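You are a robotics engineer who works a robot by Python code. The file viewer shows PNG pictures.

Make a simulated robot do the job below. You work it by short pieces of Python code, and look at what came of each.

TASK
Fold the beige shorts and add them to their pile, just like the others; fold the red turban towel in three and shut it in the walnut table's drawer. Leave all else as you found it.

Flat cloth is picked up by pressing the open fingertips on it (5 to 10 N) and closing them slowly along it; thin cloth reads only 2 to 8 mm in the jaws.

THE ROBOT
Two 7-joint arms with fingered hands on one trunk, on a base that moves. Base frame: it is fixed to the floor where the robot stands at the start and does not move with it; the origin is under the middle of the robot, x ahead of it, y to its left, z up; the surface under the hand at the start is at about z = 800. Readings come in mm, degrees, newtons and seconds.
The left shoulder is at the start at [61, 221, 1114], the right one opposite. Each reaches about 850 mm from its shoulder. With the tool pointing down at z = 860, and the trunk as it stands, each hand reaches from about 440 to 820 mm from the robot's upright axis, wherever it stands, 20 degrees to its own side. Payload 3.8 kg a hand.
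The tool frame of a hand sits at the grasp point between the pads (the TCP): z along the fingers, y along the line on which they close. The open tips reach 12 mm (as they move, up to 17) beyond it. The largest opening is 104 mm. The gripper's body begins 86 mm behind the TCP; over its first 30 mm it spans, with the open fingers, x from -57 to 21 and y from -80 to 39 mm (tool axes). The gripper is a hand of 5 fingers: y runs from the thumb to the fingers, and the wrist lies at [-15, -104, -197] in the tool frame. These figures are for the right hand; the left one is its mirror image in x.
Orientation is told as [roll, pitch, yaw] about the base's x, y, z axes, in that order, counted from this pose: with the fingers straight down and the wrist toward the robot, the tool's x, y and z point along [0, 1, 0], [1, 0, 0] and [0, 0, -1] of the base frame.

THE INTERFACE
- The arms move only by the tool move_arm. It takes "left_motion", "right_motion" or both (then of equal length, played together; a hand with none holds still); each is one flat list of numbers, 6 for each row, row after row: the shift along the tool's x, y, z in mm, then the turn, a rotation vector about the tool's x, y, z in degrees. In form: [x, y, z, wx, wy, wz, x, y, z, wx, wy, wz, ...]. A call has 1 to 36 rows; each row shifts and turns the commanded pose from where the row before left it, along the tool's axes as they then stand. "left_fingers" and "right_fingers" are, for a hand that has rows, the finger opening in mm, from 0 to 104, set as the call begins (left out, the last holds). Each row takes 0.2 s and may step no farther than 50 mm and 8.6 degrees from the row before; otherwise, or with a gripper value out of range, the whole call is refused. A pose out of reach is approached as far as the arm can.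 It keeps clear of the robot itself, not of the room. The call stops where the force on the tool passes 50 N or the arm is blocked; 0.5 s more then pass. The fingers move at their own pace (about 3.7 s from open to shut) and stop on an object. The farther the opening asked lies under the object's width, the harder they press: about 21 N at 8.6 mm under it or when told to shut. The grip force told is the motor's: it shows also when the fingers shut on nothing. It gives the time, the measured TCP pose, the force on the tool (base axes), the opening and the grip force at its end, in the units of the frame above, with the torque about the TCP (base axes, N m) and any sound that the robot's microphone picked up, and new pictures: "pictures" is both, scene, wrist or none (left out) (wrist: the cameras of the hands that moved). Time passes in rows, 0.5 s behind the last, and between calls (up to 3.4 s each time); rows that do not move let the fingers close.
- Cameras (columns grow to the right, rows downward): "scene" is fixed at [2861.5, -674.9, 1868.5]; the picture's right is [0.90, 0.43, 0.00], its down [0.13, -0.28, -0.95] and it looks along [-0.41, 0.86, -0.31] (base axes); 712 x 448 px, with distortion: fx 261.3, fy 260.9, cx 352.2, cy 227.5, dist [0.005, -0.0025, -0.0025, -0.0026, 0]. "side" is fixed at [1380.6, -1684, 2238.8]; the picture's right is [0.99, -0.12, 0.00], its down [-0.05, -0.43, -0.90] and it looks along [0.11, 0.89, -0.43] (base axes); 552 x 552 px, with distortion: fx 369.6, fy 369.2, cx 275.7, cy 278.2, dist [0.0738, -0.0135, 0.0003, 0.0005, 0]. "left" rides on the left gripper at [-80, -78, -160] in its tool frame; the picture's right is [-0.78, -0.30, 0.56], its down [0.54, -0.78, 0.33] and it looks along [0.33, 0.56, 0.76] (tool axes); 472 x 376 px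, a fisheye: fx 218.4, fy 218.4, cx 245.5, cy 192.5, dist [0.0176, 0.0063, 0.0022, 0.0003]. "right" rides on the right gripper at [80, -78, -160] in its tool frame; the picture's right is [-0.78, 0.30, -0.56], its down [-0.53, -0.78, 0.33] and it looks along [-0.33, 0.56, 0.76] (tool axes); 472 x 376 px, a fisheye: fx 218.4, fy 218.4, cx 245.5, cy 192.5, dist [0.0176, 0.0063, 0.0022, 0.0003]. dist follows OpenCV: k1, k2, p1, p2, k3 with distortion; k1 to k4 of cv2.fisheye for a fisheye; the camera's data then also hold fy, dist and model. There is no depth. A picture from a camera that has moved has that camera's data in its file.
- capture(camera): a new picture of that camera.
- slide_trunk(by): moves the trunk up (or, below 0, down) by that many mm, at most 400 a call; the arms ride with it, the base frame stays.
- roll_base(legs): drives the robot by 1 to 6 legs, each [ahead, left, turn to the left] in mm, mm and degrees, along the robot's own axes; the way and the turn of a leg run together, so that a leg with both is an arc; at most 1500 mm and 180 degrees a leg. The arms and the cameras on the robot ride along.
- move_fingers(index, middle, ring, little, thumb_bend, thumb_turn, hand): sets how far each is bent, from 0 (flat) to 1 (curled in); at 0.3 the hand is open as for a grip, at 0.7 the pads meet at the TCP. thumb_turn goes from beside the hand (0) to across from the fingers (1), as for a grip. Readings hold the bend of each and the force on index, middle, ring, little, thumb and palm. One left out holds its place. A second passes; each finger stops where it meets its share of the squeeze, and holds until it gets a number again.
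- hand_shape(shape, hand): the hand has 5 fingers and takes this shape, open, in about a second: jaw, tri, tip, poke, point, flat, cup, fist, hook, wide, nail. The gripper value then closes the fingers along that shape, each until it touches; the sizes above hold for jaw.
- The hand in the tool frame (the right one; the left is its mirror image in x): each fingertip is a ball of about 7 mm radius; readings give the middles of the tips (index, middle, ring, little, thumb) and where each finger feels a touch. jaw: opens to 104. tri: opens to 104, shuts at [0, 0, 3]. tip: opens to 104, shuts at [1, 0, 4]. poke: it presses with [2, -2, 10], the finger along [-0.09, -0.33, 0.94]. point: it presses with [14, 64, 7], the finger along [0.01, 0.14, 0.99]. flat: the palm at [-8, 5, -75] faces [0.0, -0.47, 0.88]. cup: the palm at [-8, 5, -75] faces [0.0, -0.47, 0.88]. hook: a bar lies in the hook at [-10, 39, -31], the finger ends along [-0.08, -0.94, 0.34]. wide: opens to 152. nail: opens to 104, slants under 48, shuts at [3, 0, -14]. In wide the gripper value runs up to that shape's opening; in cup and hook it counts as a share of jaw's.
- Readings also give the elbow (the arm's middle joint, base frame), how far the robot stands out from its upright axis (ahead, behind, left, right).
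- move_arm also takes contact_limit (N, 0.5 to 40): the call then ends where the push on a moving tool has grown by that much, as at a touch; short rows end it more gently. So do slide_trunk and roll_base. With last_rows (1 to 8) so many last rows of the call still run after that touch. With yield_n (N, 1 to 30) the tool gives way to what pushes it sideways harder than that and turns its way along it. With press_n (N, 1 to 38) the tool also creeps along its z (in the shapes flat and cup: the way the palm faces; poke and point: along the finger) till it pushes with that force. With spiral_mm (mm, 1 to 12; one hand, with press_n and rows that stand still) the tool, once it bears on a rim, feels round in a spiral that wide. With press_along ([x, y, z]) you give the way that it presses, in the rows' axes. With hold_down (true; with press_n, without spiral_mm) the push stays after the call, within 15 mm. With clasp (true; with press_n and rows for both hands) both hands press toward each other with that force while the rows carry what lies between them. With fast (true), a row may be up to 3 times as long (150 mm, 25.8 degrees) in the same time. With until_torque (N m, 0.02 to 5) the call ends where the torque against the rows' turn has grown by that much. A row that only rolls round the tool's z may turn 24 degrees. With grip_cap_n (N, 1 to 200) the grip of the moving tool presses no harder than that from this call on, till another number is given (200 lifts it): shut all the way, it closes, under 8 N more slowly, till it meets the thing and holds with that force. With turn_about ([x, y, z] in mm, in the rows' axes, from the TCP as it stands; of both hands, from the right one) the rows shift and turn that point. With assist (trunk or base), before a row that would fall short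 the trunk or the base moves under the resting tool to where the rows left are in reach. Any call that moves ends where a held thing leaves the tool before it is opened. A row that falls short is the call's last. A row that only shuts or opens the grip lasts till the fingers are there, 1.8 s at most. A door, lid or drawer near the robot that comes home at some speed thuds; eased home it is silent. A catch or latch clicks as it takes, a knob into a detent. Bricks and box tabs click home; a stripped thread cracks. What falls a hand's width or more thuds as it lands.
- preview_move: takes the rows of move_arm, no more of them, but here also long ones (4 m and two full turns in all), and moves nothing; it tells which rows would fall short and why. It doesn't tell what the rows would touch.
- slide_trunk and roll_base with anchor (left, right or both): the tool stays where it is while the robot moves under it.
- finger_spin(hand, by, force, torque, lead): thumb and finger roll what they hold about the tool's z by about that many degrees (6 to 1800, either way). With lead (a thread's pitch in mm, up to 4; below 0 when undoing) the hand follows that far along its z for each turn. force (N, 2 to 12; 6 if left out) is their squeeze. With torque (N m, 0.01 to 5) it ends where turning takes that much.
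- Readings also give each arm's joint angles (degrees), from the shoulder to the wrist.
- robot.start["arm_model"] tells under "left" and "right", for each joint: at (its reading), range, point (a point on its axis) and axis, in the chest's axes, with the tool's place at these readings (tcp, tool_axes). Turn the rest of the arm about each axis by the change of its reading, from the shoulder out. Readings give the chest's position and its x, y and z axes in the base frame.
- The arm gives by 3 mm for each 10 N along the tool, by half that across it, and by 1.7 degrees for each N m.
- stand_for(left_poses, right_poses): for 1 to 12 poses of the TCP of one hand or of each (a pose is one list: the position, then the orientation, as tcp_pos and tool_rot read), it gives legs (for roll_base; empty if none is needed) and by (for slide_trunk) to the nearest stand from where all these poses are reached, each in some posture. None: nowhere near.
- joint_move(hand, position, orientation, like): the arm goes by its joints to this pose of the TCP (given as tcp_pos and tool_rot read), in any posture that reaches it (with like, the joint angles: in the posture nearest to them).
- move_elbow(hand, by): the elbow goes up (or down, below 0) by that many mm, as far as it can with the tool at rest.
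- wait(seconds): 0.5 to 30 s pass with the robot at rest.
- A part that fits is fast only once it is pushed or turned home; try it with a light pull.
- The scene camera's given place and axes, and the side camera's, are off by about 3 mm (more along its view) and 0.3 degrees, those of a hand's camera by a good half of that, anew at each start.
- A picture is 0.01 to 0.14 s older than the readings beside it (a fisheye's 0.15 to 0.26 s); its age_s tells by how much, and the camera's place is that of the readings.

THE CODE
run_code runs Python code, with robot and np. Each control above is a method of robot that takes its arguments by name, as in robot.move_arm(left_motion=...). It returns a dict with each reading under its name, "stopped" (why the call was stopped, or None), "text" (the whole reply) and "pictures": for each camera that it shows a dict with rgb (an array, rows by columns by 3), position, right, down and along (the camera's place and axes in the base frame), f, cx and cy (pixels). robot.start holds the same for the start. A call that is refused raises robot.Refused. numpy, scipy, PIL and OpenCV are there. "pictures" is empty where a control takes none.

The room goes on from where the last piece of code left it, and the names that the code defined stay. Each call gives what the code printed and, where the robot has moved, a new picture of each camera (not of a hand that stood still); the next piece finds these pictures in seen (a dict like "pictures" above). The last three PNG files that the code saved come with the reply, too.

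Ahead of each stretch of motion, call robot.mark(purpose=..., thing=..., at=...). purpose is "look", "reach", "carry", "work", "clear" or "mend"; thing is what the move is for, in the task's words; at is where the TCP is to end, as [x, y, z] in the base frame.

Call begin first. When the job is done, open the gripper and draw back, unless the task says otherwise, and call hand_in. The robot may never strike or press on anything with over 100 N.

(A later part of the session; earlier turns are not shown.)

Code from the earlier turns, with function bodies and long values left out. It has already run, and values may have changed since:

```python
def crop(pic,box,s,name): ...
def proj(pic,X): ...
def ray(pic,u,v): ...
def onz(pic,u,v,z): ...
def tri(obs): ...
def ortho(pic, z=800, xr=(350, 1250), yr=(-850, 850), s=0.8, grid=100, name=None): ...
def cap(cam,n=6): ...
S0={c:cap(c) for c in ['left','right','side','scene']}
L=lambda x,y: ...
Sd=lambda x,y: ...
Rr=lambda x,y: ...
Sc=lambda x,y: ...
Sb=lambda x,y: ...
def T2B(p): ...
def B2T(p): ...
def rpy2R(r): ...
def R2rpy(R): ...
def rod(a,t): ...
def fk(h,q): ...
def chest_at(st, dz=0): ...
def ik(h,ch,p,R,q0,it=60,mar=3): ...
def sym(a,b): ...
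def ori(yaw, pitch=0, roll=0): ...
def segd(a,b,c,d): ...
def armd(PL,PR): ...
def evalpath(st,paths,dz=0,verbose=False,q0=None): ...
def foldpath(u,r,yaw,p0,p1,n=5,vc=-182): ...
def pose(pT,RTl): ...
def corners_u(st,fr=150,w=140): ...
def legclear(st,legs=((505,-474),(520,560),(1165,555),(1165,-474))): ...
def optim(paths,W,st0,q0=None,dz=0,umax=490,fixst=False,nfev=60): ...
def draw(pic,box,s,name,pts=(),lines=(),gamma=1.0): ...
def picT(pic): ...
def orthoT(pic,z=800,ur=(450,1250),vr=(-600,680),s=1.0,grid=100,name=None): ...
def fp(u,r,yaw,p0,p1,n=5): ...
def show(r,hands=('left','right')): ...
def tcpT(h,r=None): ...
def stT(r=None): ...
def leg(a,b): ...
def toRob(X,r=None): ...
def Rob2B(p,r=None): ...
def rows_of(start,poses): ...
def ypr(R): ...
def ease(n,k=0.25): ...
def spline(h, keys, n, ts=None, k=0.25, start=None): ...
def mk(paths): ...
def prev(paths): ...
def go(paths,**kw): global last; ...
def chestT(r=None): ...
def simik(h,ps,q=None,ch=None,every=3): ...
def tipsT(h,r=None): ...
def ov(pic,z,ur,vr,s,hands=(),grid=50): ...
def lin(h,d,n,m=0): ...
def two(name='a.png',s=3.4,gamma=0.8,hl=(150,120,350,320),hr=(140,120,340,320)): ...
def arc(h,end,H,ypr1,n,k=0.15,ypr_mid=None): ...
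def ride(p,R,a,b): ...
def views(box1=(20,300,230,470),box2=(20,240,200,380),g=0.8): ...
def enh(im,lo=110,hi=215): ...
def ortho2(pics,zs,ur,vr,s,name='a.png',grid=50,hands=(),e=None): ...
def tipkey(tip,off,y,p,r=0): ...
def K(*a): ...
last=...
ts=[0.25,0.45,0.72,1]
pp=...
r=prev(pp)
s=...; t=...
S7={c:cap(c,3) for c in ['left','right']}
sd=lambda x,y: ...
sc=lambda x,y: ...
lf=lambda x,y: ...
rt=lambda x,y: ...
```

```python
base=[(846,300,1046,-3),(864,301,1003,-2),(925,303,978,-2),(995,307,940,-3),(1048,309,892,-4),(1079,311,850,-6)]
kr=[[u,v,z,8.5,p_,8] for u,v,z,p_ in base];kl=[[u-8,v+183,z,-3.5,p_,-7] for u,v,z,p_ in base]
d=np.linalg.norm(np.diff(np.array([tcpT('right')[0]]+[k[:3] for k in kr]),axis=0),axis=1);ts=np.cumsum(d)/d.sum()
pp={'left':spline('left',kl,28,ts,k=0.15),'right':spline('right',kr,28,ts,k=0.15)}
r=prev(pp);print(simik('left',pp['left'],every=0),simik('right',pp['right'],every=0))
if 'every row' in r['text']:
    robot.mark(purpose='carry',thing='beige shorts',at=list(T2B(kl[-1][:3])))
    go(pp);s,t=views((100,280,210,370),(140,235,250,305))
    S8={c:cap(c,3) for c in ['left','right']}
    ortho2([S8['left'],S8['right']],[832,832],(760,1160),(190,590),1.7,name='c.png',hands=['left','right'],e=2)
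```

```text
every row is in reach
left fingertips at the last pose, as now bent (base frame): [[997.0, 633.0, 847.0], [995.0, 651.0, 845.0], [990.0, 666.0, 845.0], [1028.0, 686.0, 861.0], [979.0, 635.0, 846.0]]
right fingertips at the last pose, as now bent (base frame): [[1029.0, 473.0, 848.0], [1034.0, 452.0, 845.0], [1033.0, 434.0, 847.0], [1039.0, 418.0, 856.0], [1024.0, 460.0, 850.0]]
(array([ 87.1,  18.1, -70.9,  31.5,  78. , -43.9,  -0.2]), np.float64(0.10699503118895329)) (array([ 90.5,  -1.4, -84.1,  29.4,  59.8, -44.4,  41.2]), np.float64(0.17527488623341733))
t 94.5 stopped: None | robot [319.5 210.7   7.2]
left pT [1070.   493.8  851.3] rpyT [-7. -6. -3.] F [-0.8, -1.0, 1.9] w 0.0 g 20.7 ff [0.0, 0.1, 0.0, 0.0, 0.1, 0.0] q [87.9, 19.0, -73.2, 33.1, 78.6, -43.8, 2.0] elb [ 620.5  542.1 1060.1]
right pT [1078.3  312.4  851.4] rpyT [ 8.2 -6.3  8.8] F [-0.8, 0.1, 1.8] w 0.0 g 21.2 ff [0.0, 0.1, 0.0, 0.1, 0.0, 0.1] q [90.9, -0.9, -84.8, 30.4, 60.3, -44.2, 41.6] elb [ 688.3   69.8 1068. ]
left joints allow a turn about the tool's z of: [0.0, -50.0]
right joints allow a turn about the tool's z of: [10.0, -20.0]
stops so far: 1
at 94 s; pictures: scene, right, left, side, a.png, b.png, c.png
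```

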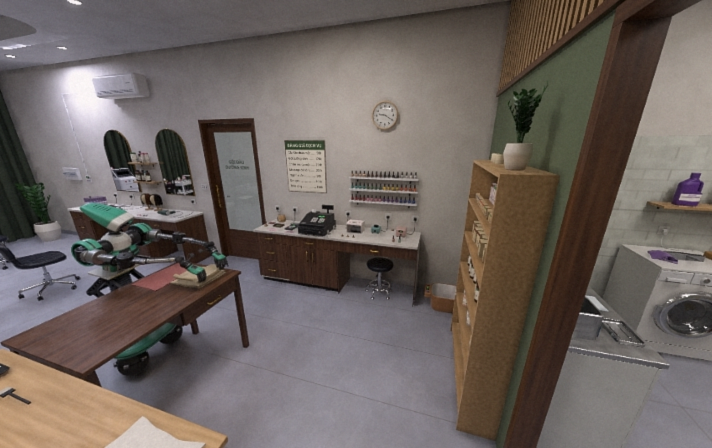

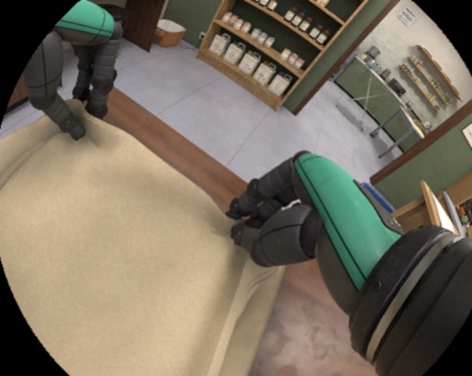

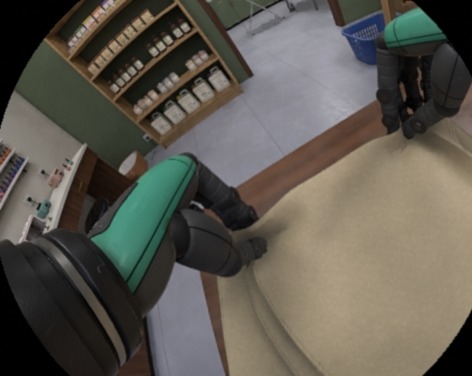

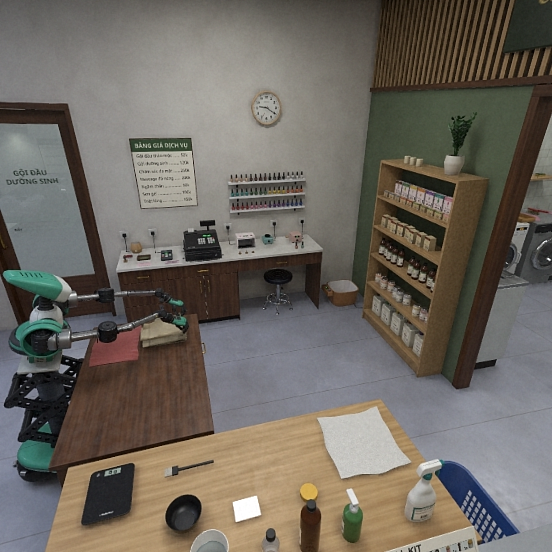

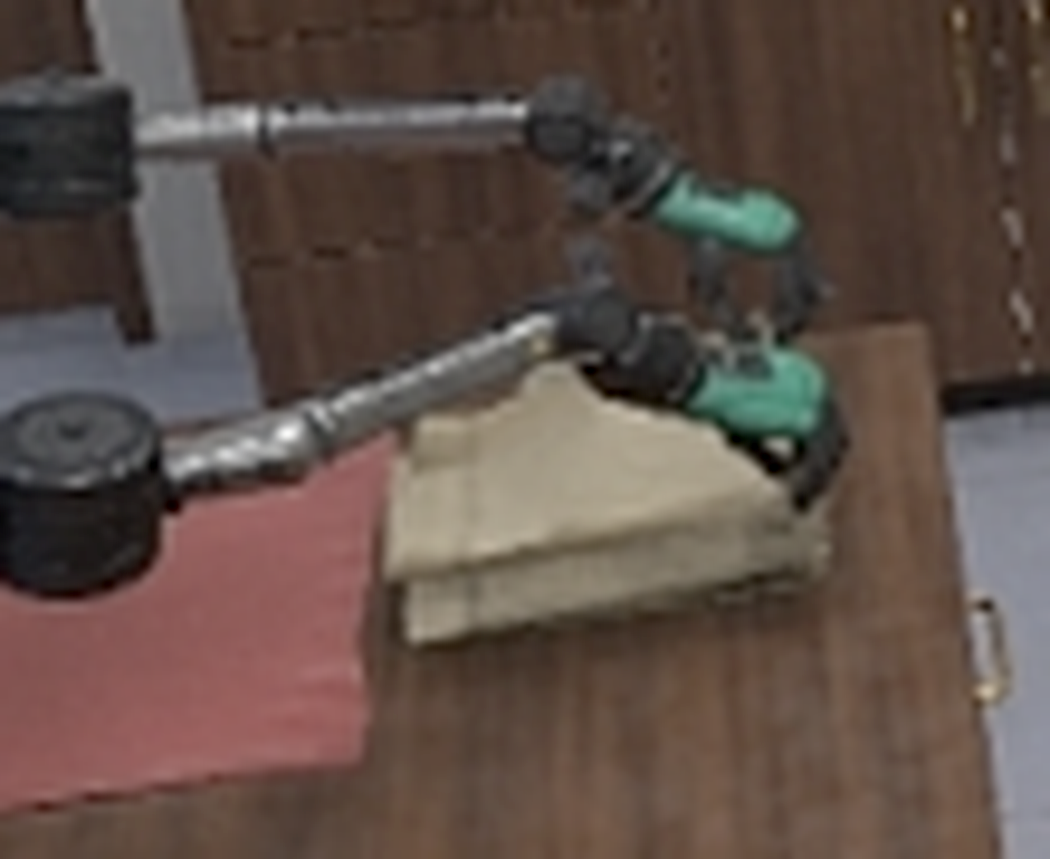

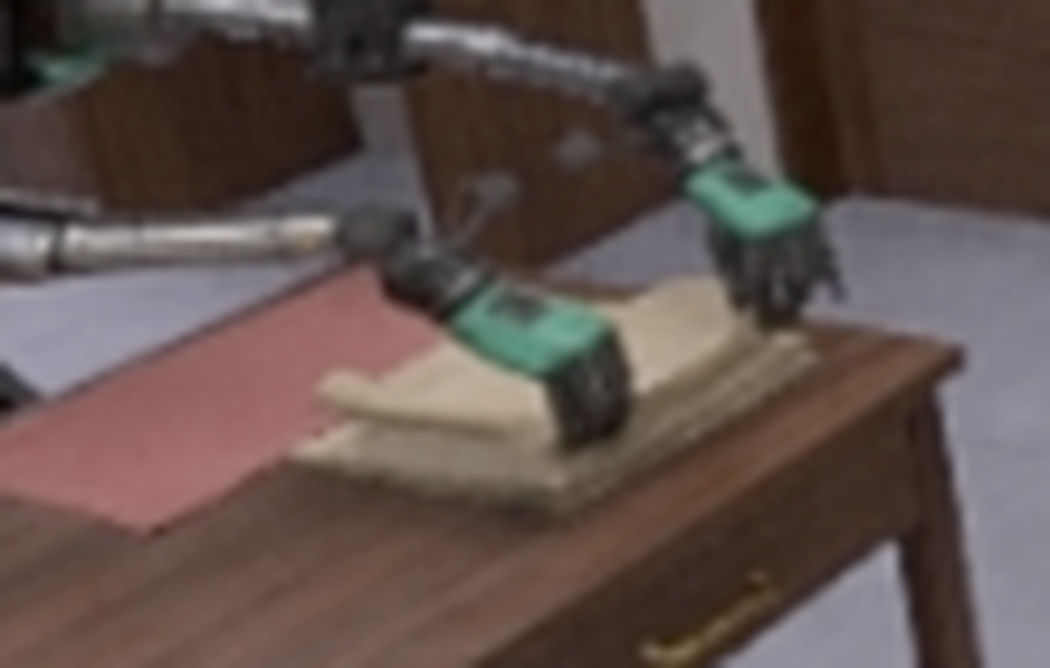

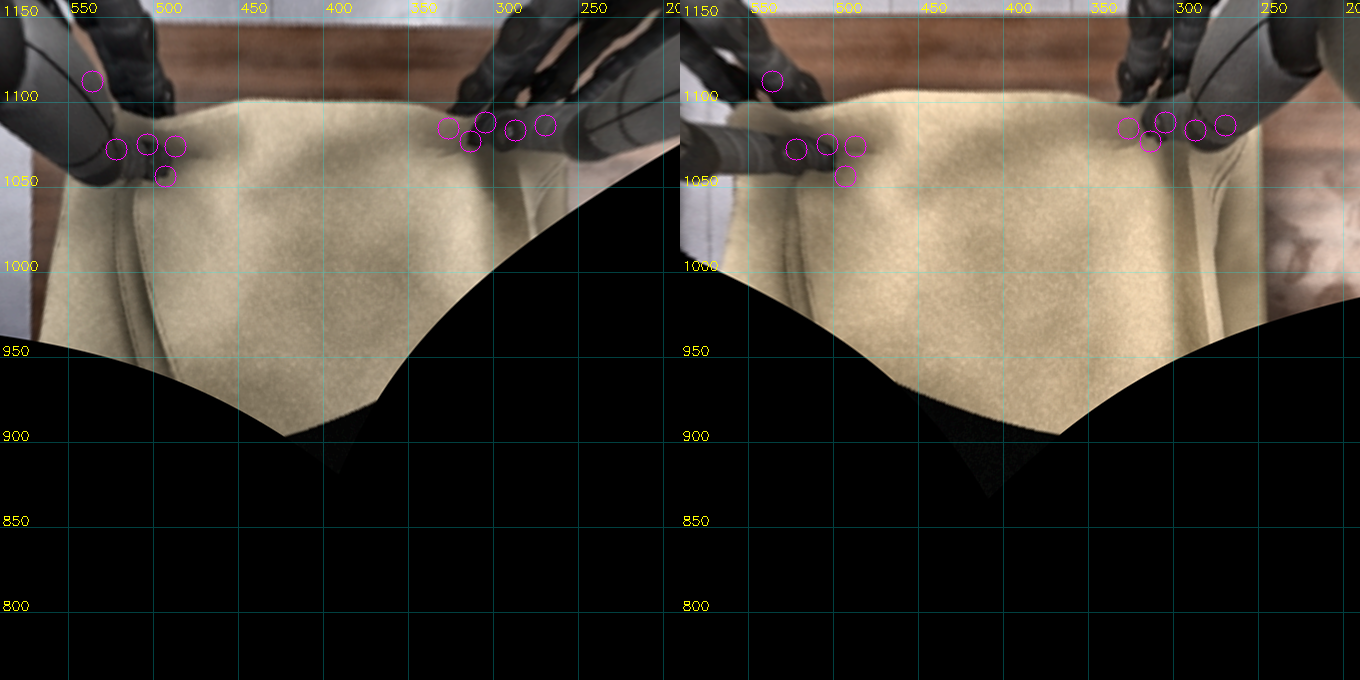

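```python
s=cap('side',8);t=cap('scene',8)
sd=lambda x,y:(s,100+x/9.545-.5,280+y/9.545-.5);sc=lambda x,y:(t,140+x/9.545-.5,235+y/9.545-.5)
for nm,o in [('waist R',[sd(385,572),sc(322,392)]),('pile waist R',[sd(407,640),sc(287,455)]),('pile farR',[sd(828,565),sc(565,495)])]:
    X,e=tri(o);print(nm,B2T(X),e)
print('waist L',[B2T(onz(*sd(413,420),z)) for z in (830,840)],'pile waist L',B2T(onz(S0['side'],130+188/14-.5,308+312/14-.5,824)))
draw(s,(130,305,200,355),14,'a.png',gamma=1.1)
draw(t,(162,258,232,296),14,'b.png',gamma=1.1)
two('c.png',hl=(180,150,406,376),hr=(130,150,356,376),s=3,gamma=1.3)
```

```text
waist R [808.8 291.7 845.6] [array([0.1, 0.1]), array([-0. , -0.1])]
pile waist R [821.7 244.1 817.4] [array([0.2, 0.6]), array([ 0.1, -0.5])]
pile farR [1093.3  260.1  817.6] [array([0.1, 0.3]), array([ 0. , -0.2])]
waist L [array([812.4, 512.5, 830. ]), array([814.6, 495.7, 840. ])] pile waist L [816.2 439.6 824. ]
at 94 s; pictures: a.png, b.png, c.png
```

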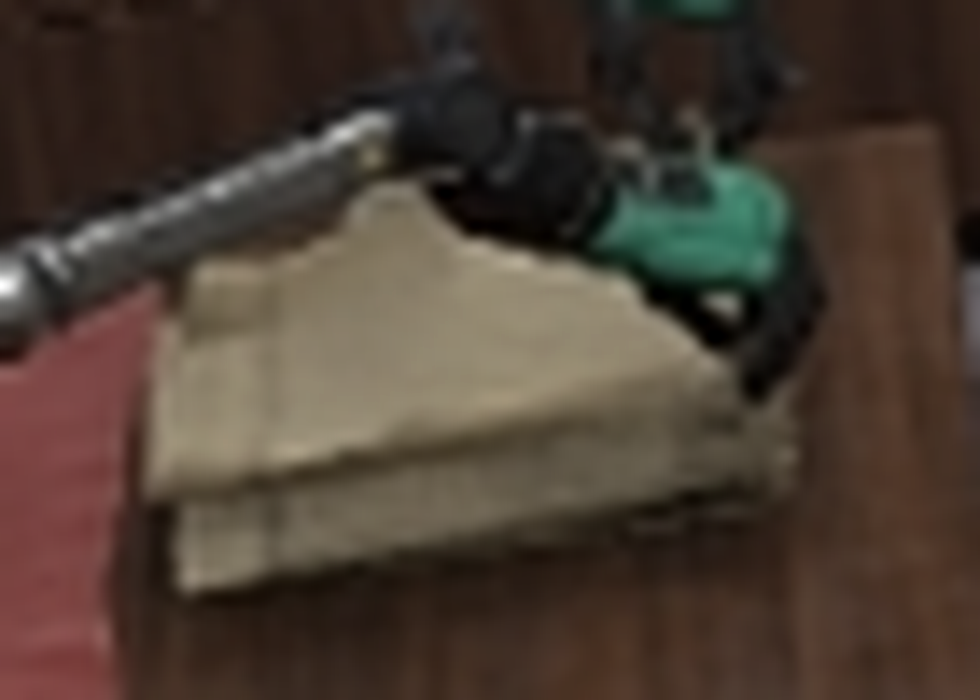

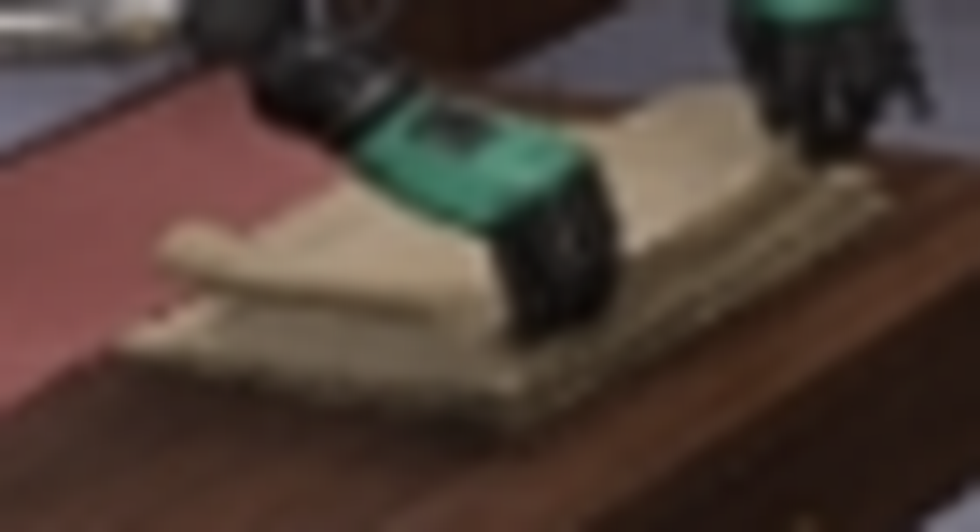

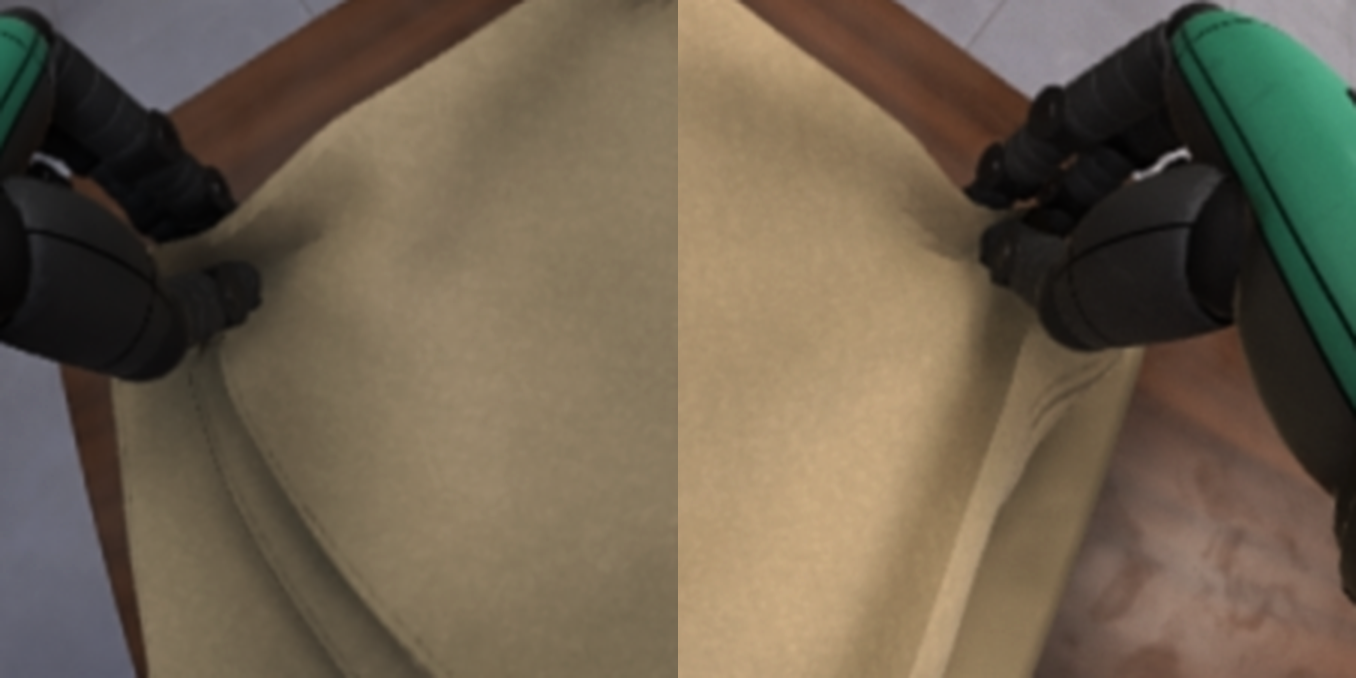

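```python
def pair(base,n,k=0.2):
    kr=[[u,v,z,8.5+a,p_,8] for u,v,z,p_,a in base];kl=[[u-8-183*np.sin(np.radians(a)),v+182,z,-3.5+a,p_,-7] for u,v,z,p_,a in base]
    d=np.linalg.norm(np.diff(np.array([tcpT('right')[0]]+[k_[:3] for k_ in kr]),axis=0),axis=1);ts=np.cumsum(d)/d.sum()
    return {'left':spline('left',kl,n,ts,k=k),'right':spline('right',kr,n,ts,k=k)}
pp=pair([(1035,309,910,-4,0),(960,300,985,-3,1),(885,278,1048,-3,3),(856,254,1062,-3,4)],18)
r=prev(pp)
if 'every row' in r['text']:
    robot.mark(purpose='mend',thing='beige shorts',at=list(T2B(pp['left'][-1][0])))
    go(pp);s,t=views((100,270,210,370),(140,225,250,305))
    S8={c:cap(c,3) for c in ['left','right']}
    ortho2([S8['left'],S8['right']],[830,830],(720,1120),(190,590),1.7,name='c.png',e=2)
```

```text
every row is in reach
left fingertips at the last pose, as now bent (base frame): [[772.0, 544.0, 1057.0], [770.0, 560.0, 1056.0], [764.0, 577.0, 1056.0], [801.0, 599.0, 1069.0], [754.0, 545.0, 1057.0]]
right fingertips at the last pose, as now bent (base frame): [[816.0, 385.0, 1058.0], [824.0, 364.0, 1055.0], [823.0, 346.0, 1058.0], [830.0, 331.0, 1067.0], [812.0, 372.0, 1061.0]]
t 98.5 stopped: None | robot [319.5 210.7   7.2]
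left pT [ 836.4  437.4 1060.7] rpyT [-6.8 -3.   0.6] F [0.4, -0.5, -1.3] w 0.0 g 21.4 ff [0.0, 0.0, 0.1, 0.0, 0.0, 0.1] q [105.6, 57.5, -72.6, 112.2, 75.0, -77.9, 50.6] elb [ 498.8  690.4 1138. ]
right pT [ 857.1  254.4 1061.2] rpyT [ 7.8 -3.1 12.1] F [0.1, 0.2, -1.2] w 0.0 g 20.8 ff [0.1, 0.0, 0.1, 0.0, 0.1, 0.0] q [111.0, 36.5, -79.1, 107.0, 69.2, -81.4, 69.0] elb [ 671.2 -117.6 1164. ]
left joints allow a turn about the tool's z of: [140.0, -150.0]
right joints allow a turn about the tool's z of: [130.0, -150.0]
stops so far: 1
at 100 s; pictures: scene, right, left, side, a.png, b.png, c.png
```

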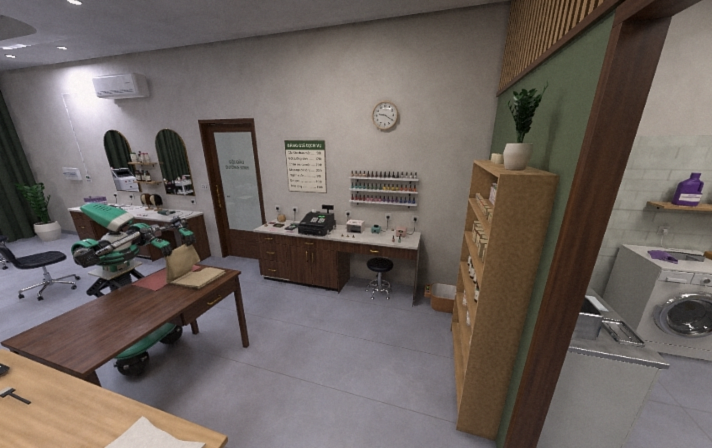

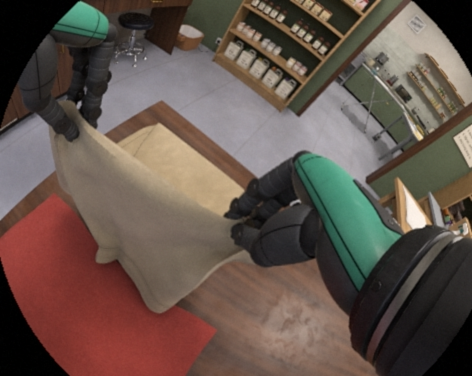

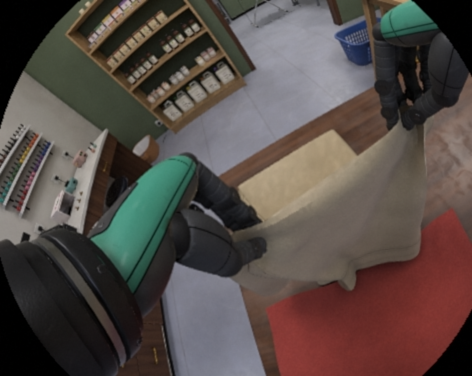

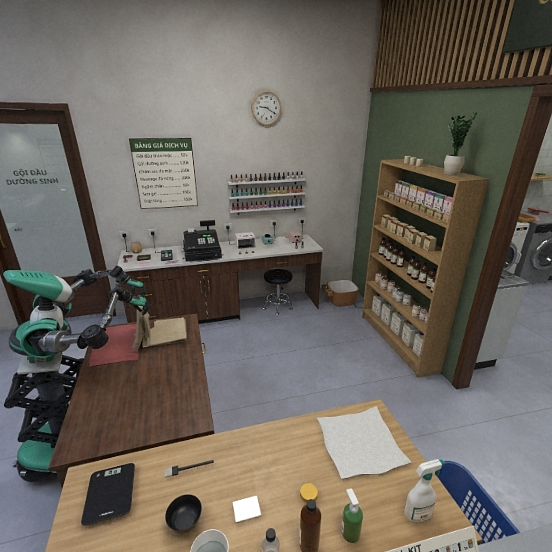

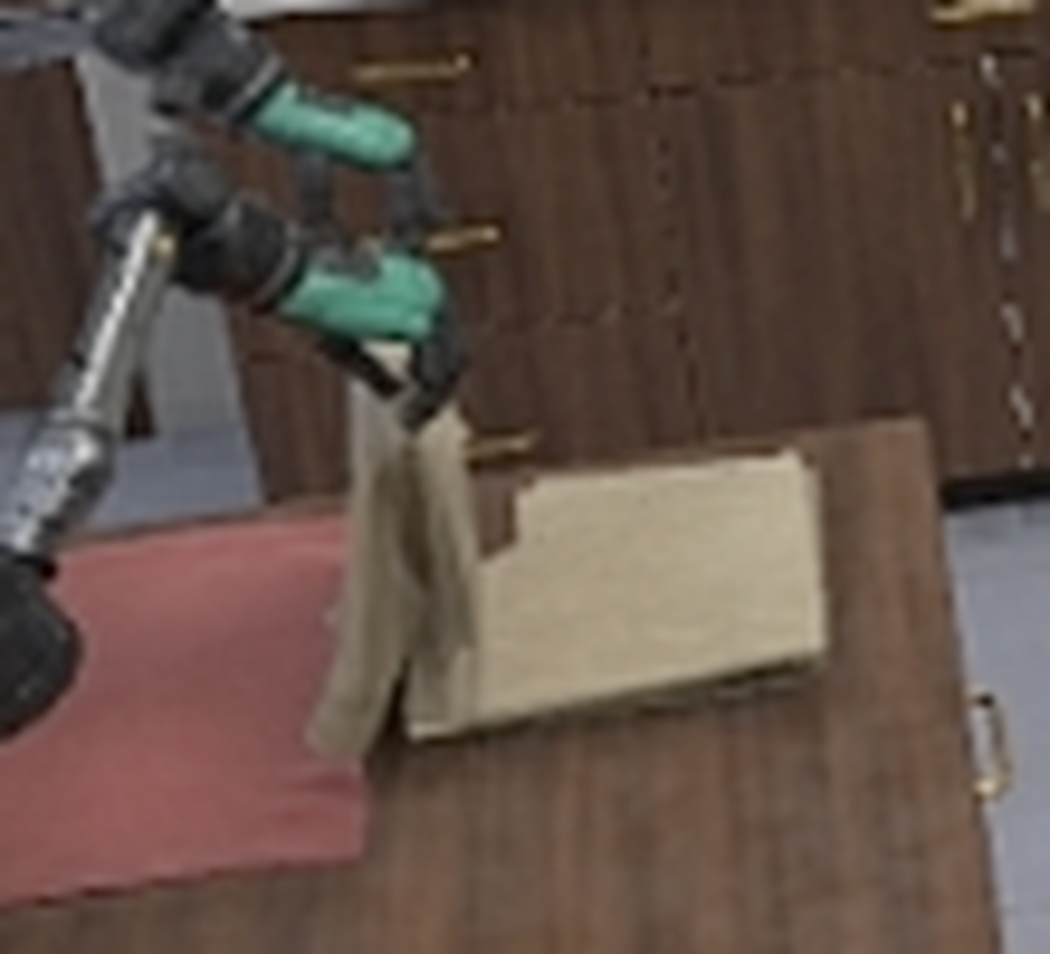

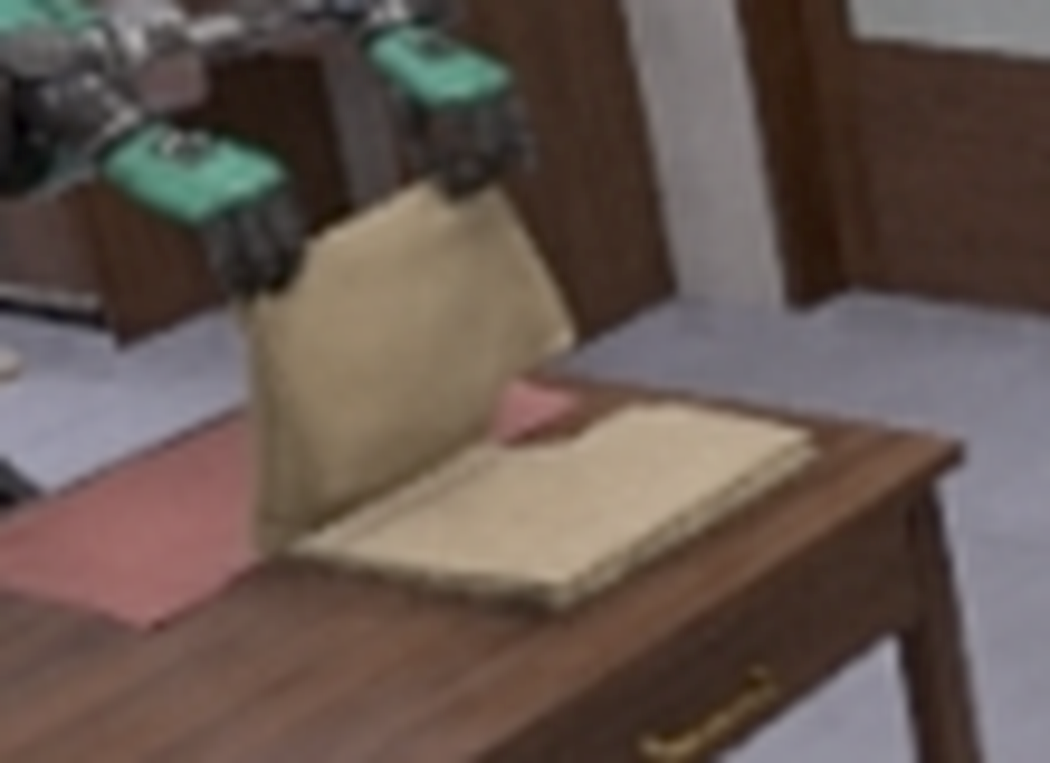

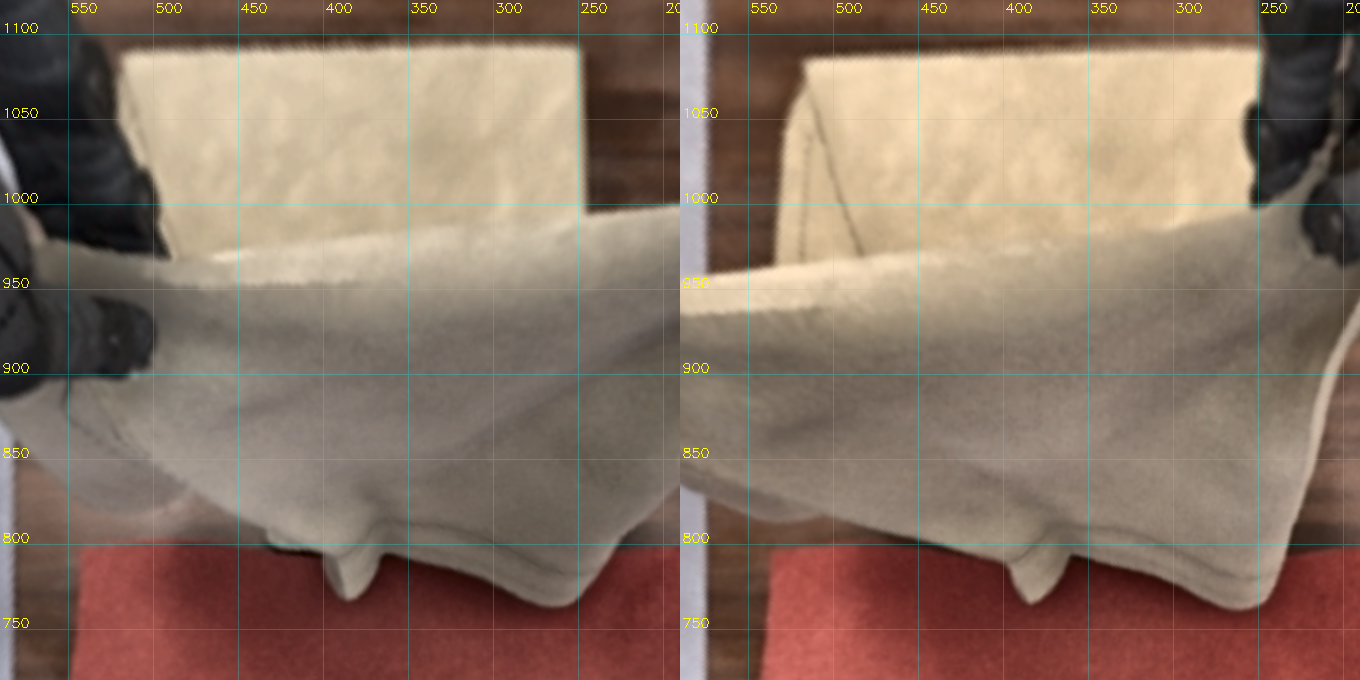

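```python
pp=pair([(864,254,1030,-3,4),(878,255,1002,-2,4),(930,262,976,-2,4),(997,275,939,-3,4),(1052,285,892,-4,3.5),(1084,291,852,-6,3)],24,0.15)
r=prev(pp)
if 'every row' in r['text']:
    robot.mark(purpose='carry',thing='beige shorts',at=list(T2B(pp['left'][-1][0])))
    go(pp);s=cap('side',6);t=cap('scene',6)
    draw(s,(130,305,200,355),14,'a.png',gamma=1.1);draw(t,(162,258,232,296),14,'b.png',gamma=1.1)
    S8={c:cap(c,3) for c in ['left','right']}
    ortho2([S8['left'],S8['right']],[834,834],(860,1160),(190,590),1.7,name='c.png',e=2)
```

```text
every row is in reach
left fingertips at the last pose, as now bent (base frame): [[996.0, 609.0, 849.0], [994.0, 625.0, 847.0], [987.0, 643.0, 847.0], [1025.0, 664.0, 863.0], [977.0, 611.0, 848.0]]
right fingertips at the last pose, as now bent (base frame): [[1034.0, 454.0, 849.0], [1042.0, 434.0, 845.0], [1041.0, 416.0, 847.0], [1048.0, 400.0, 857.0], [1030.0, 441.0, 851.0]]
t 105.6 stopped: None | robot [319.5 210.7   7.2]
left pT [1065.   470.9  853.4] rpyT [-7.3 -6.2 -0.8] F [-1.2, -0.7, 1.5] w 0.0 g 21.1 ff [0.0, 0.0, 0.0, 0.0, 0.0, 0.0] q [88.0, 21.8, -76.9, 42.4, 72.9, -43.4, 15.0] elb [ 615.2  554.8 1058. ]
right pT [1081.9  293.1  851.7] rpyT [ 8.2 -5.7 11.6] F [-0.9, -0.5, 1.3] w 0.0 g 20.9 ff [0.1, 0.0, 0.0, 0.0, 0.0, 0.1] q [90.9, 2.7, -84.2, 32.7, 64.3, -43.8, 35.6] elb [ 693.    52.2 1067. ]
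left joints allow a turn about the tool's z of: [10.0, -50.0]
right joints allow a turn about the tool's z of: [20.0, -10.0]
stops so far: 1
at 106 s; pictures: scene, right, left, side, a.png, b.png, c.png
```

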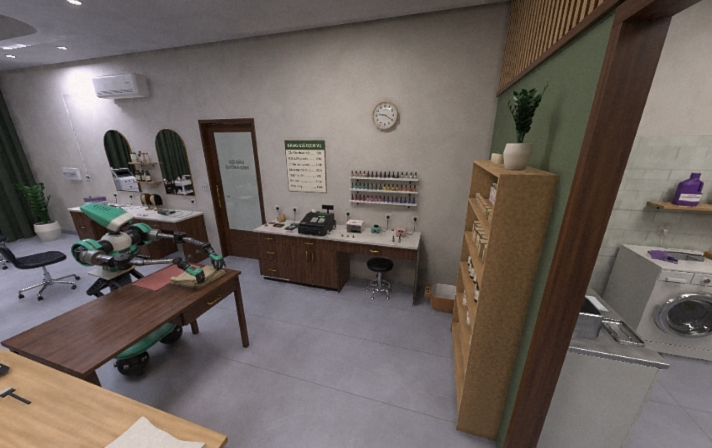

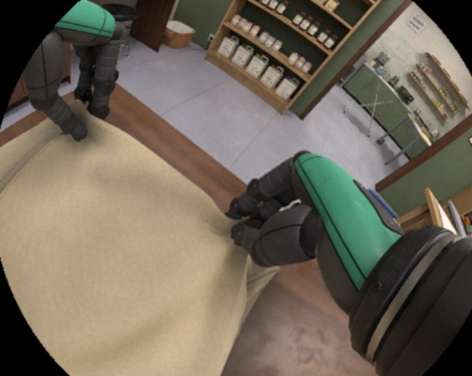

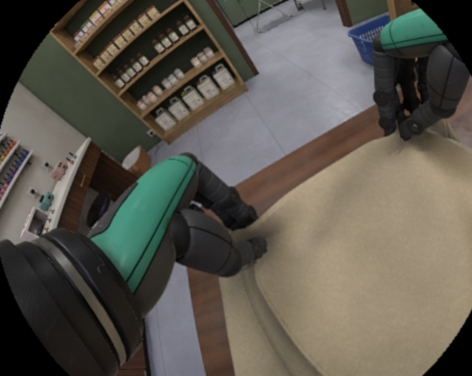

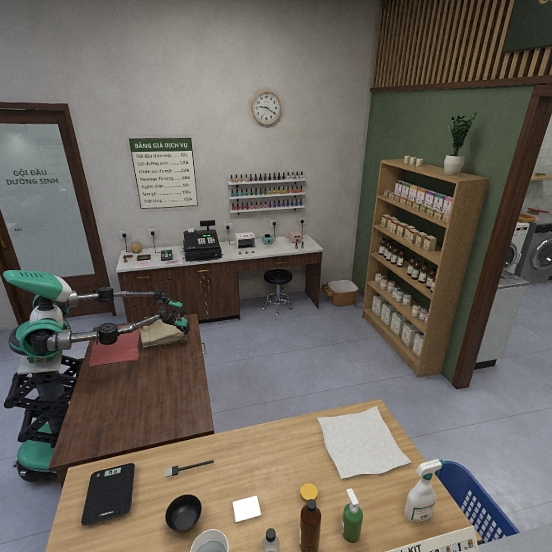

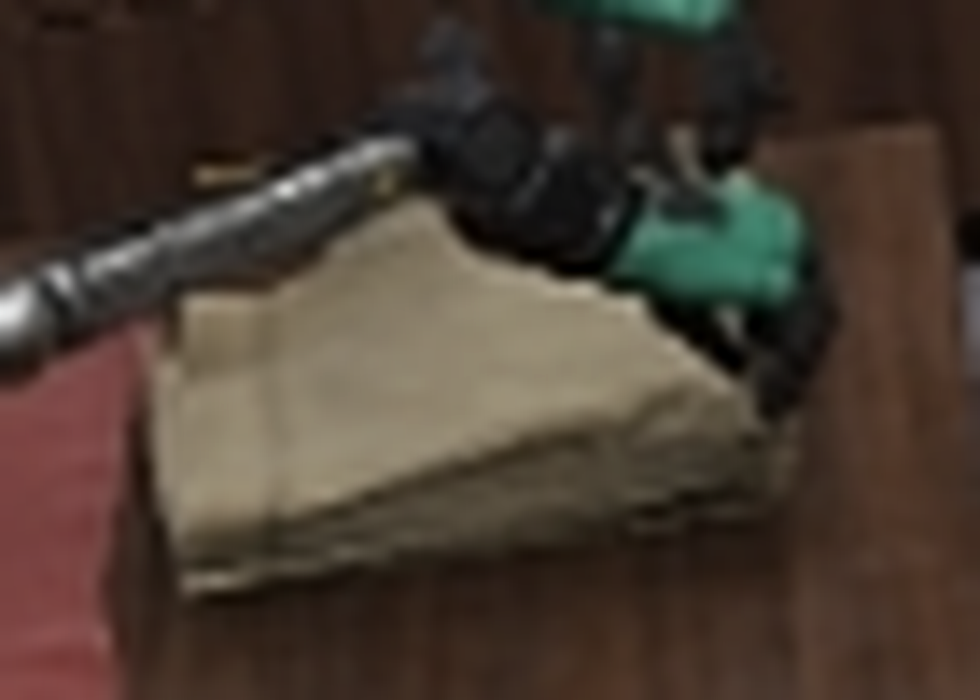

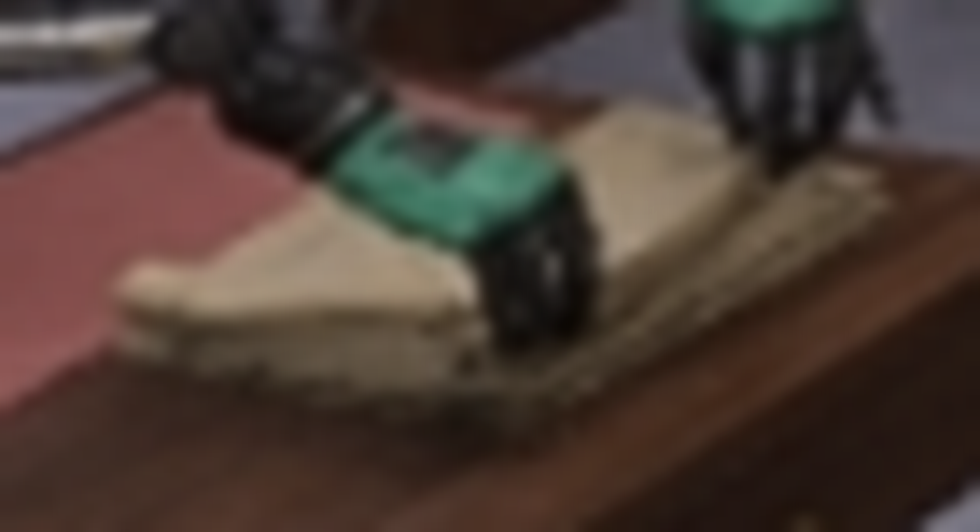

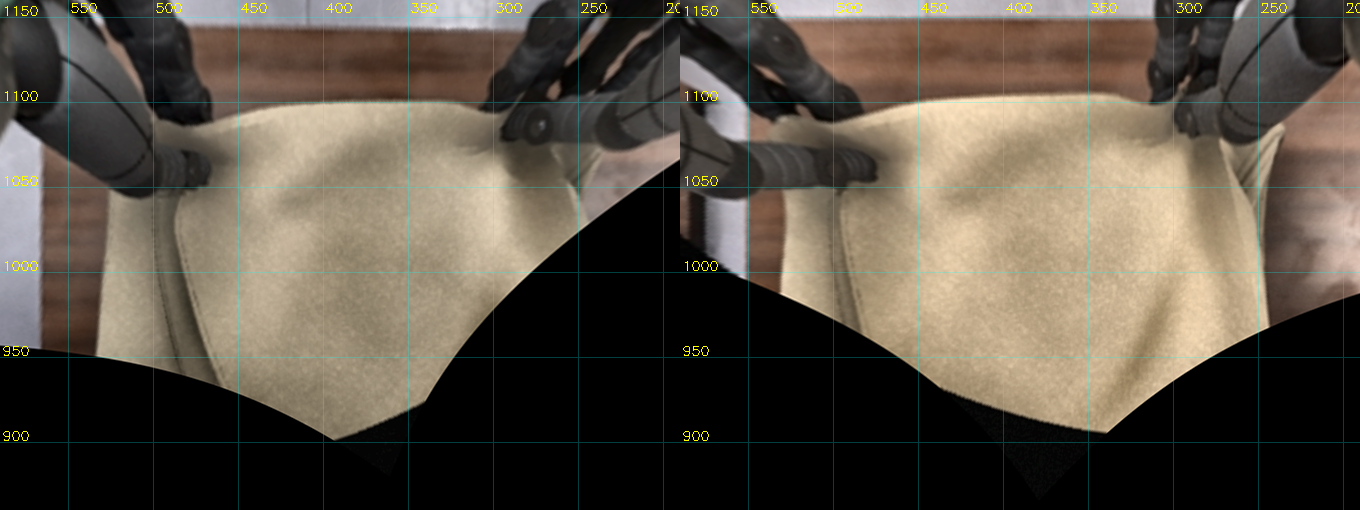

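```python
show(last)
robot.mark(purpose='clear',thing='beige shorts',at=list(T2B([900,470,1000])))
pL=tcpT('left')[0];pR=tcpT('right')[0]
kl=[list(pL+[5,0,8])+[-1,-6,-7],list(pL+[8,0,22])+[-1,-7,-7],list(pL+[-20,5,85])+[-1,-5,-5],[880,490,990,0,0,0]]
kr=[list(pR+[3,0,8])+[11.5,-7,8],list(pR+[5,0,22])+[11.5,-8,8],list(pR+[-25,-8,85])+[10,-6,6],[880,230,990,5,0,0]]
ts=[0.2,0.36,0.6,1]
pp={'left':spline('left',kl,18,ts),'right':spline('right',kr,18,ts)}
r=prev(pp)
if 'every row' in r['text']:
    go(pp,left_fingers=36,right_fingers=36);s=cap('side',6);t=cap('scene',6)
    draw(s,(130,305,200,355),14,'a.png',gamma=1.0);draw(t,(162,258,232,296),14,'b.png',gamma=1.0)
    S9={c:cap(c,4) for c in ['left','right']}
    ortho2([S9['left'],S9['right']],[834,834],(760,1160),(190,590),1.7,name='c.png',e=2)
```

```text
t 105.6 stopped: None | robot [319.5 210.7   7.2]
left pT [1065.   470.9  853.4] rpyT [-7.3 -6.2 -0.8] F [-1.2, -0.7, 1.5] w 0.0 g 21.1 ff [0.0, 0.0, 0.0, 0.0, 0.0, 0.0] q [88.0, 21.8, -76.9, 42.4, 72.9, -43.4, 15.0] elb [ 615.2  554.8 1058. ]
right pT [1081.9  293.1  851.7] rpyT [ 8.2 -5.7 11.6] F [-0.9, -0.5, 1.3] w 0.0 g 20.9 ff [0.1, 0.0, 0.0, 0.0, 0.0, 0.1] q [90.9, 2.7, -84.2, 32.7, 64.3, -43.8, 35.6] elb [ 693.    52.2 1067. ]
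left joints allow a turn about the tool's z of: [10.0, -50.0]
right joints allow a turn about the tool's z of: [20.0, -10.0]
stops so far: 1
every row is in reach
left fingertips at the last pose, as now bent (base frame): [[810.0, 603.0, 984.0], [808.0, 619.0, 985.0], [801.0, 636.0, 988.0], [840.0, 657.0, 1001.0], [791.0, 604.0, 986.0]]
right fingertips at the last pose, as now bent (base frame): [[845.0, 362.0, 984.0], [850.0, 340.0, 984.0], [847.0, 323.0, 989.0], [852.0, 308.0, 1001.0], [839.0, 350.0, 989.0]]
t 109.7 stopped: None | robot [319.5 210.7   7.2]
left pT [881.6 490.7 989. ] rpyT [0.  0.  0.1] F [0.6, -0.2, -0.3] w 37.2 g 0.1 ff [0.0, 0.0, 0.0, 0.0, 0.0, 0.0] q [101.2, 55.8, -78.9, 102.0, 69.4, -72.5, 40.5] elb [ 509.3  685.7 1120. ]
right pT [881.1 229.  989.3] rpyT [-0.1  0.   5.4] F [-0.1, -0.2, -0.1] w 37.4 g 0.1 ff [0.1, 0.0, 0.1, 0.0, 0.0, 0.1] q [108.9, 34.4, -87.4, 103.8, 63.4, -83.8, 72.1] elb [ 678.5 -107.5 1151. ]
left joints allow a turn about the tool's z of: [120.0, -140.0]
right joints allow a turn about the tool's z of: [120.0, -150.0]
stops so far: 1
at 110 s; pictures: scene, right, left, side, a.png, b.png, c.png
```

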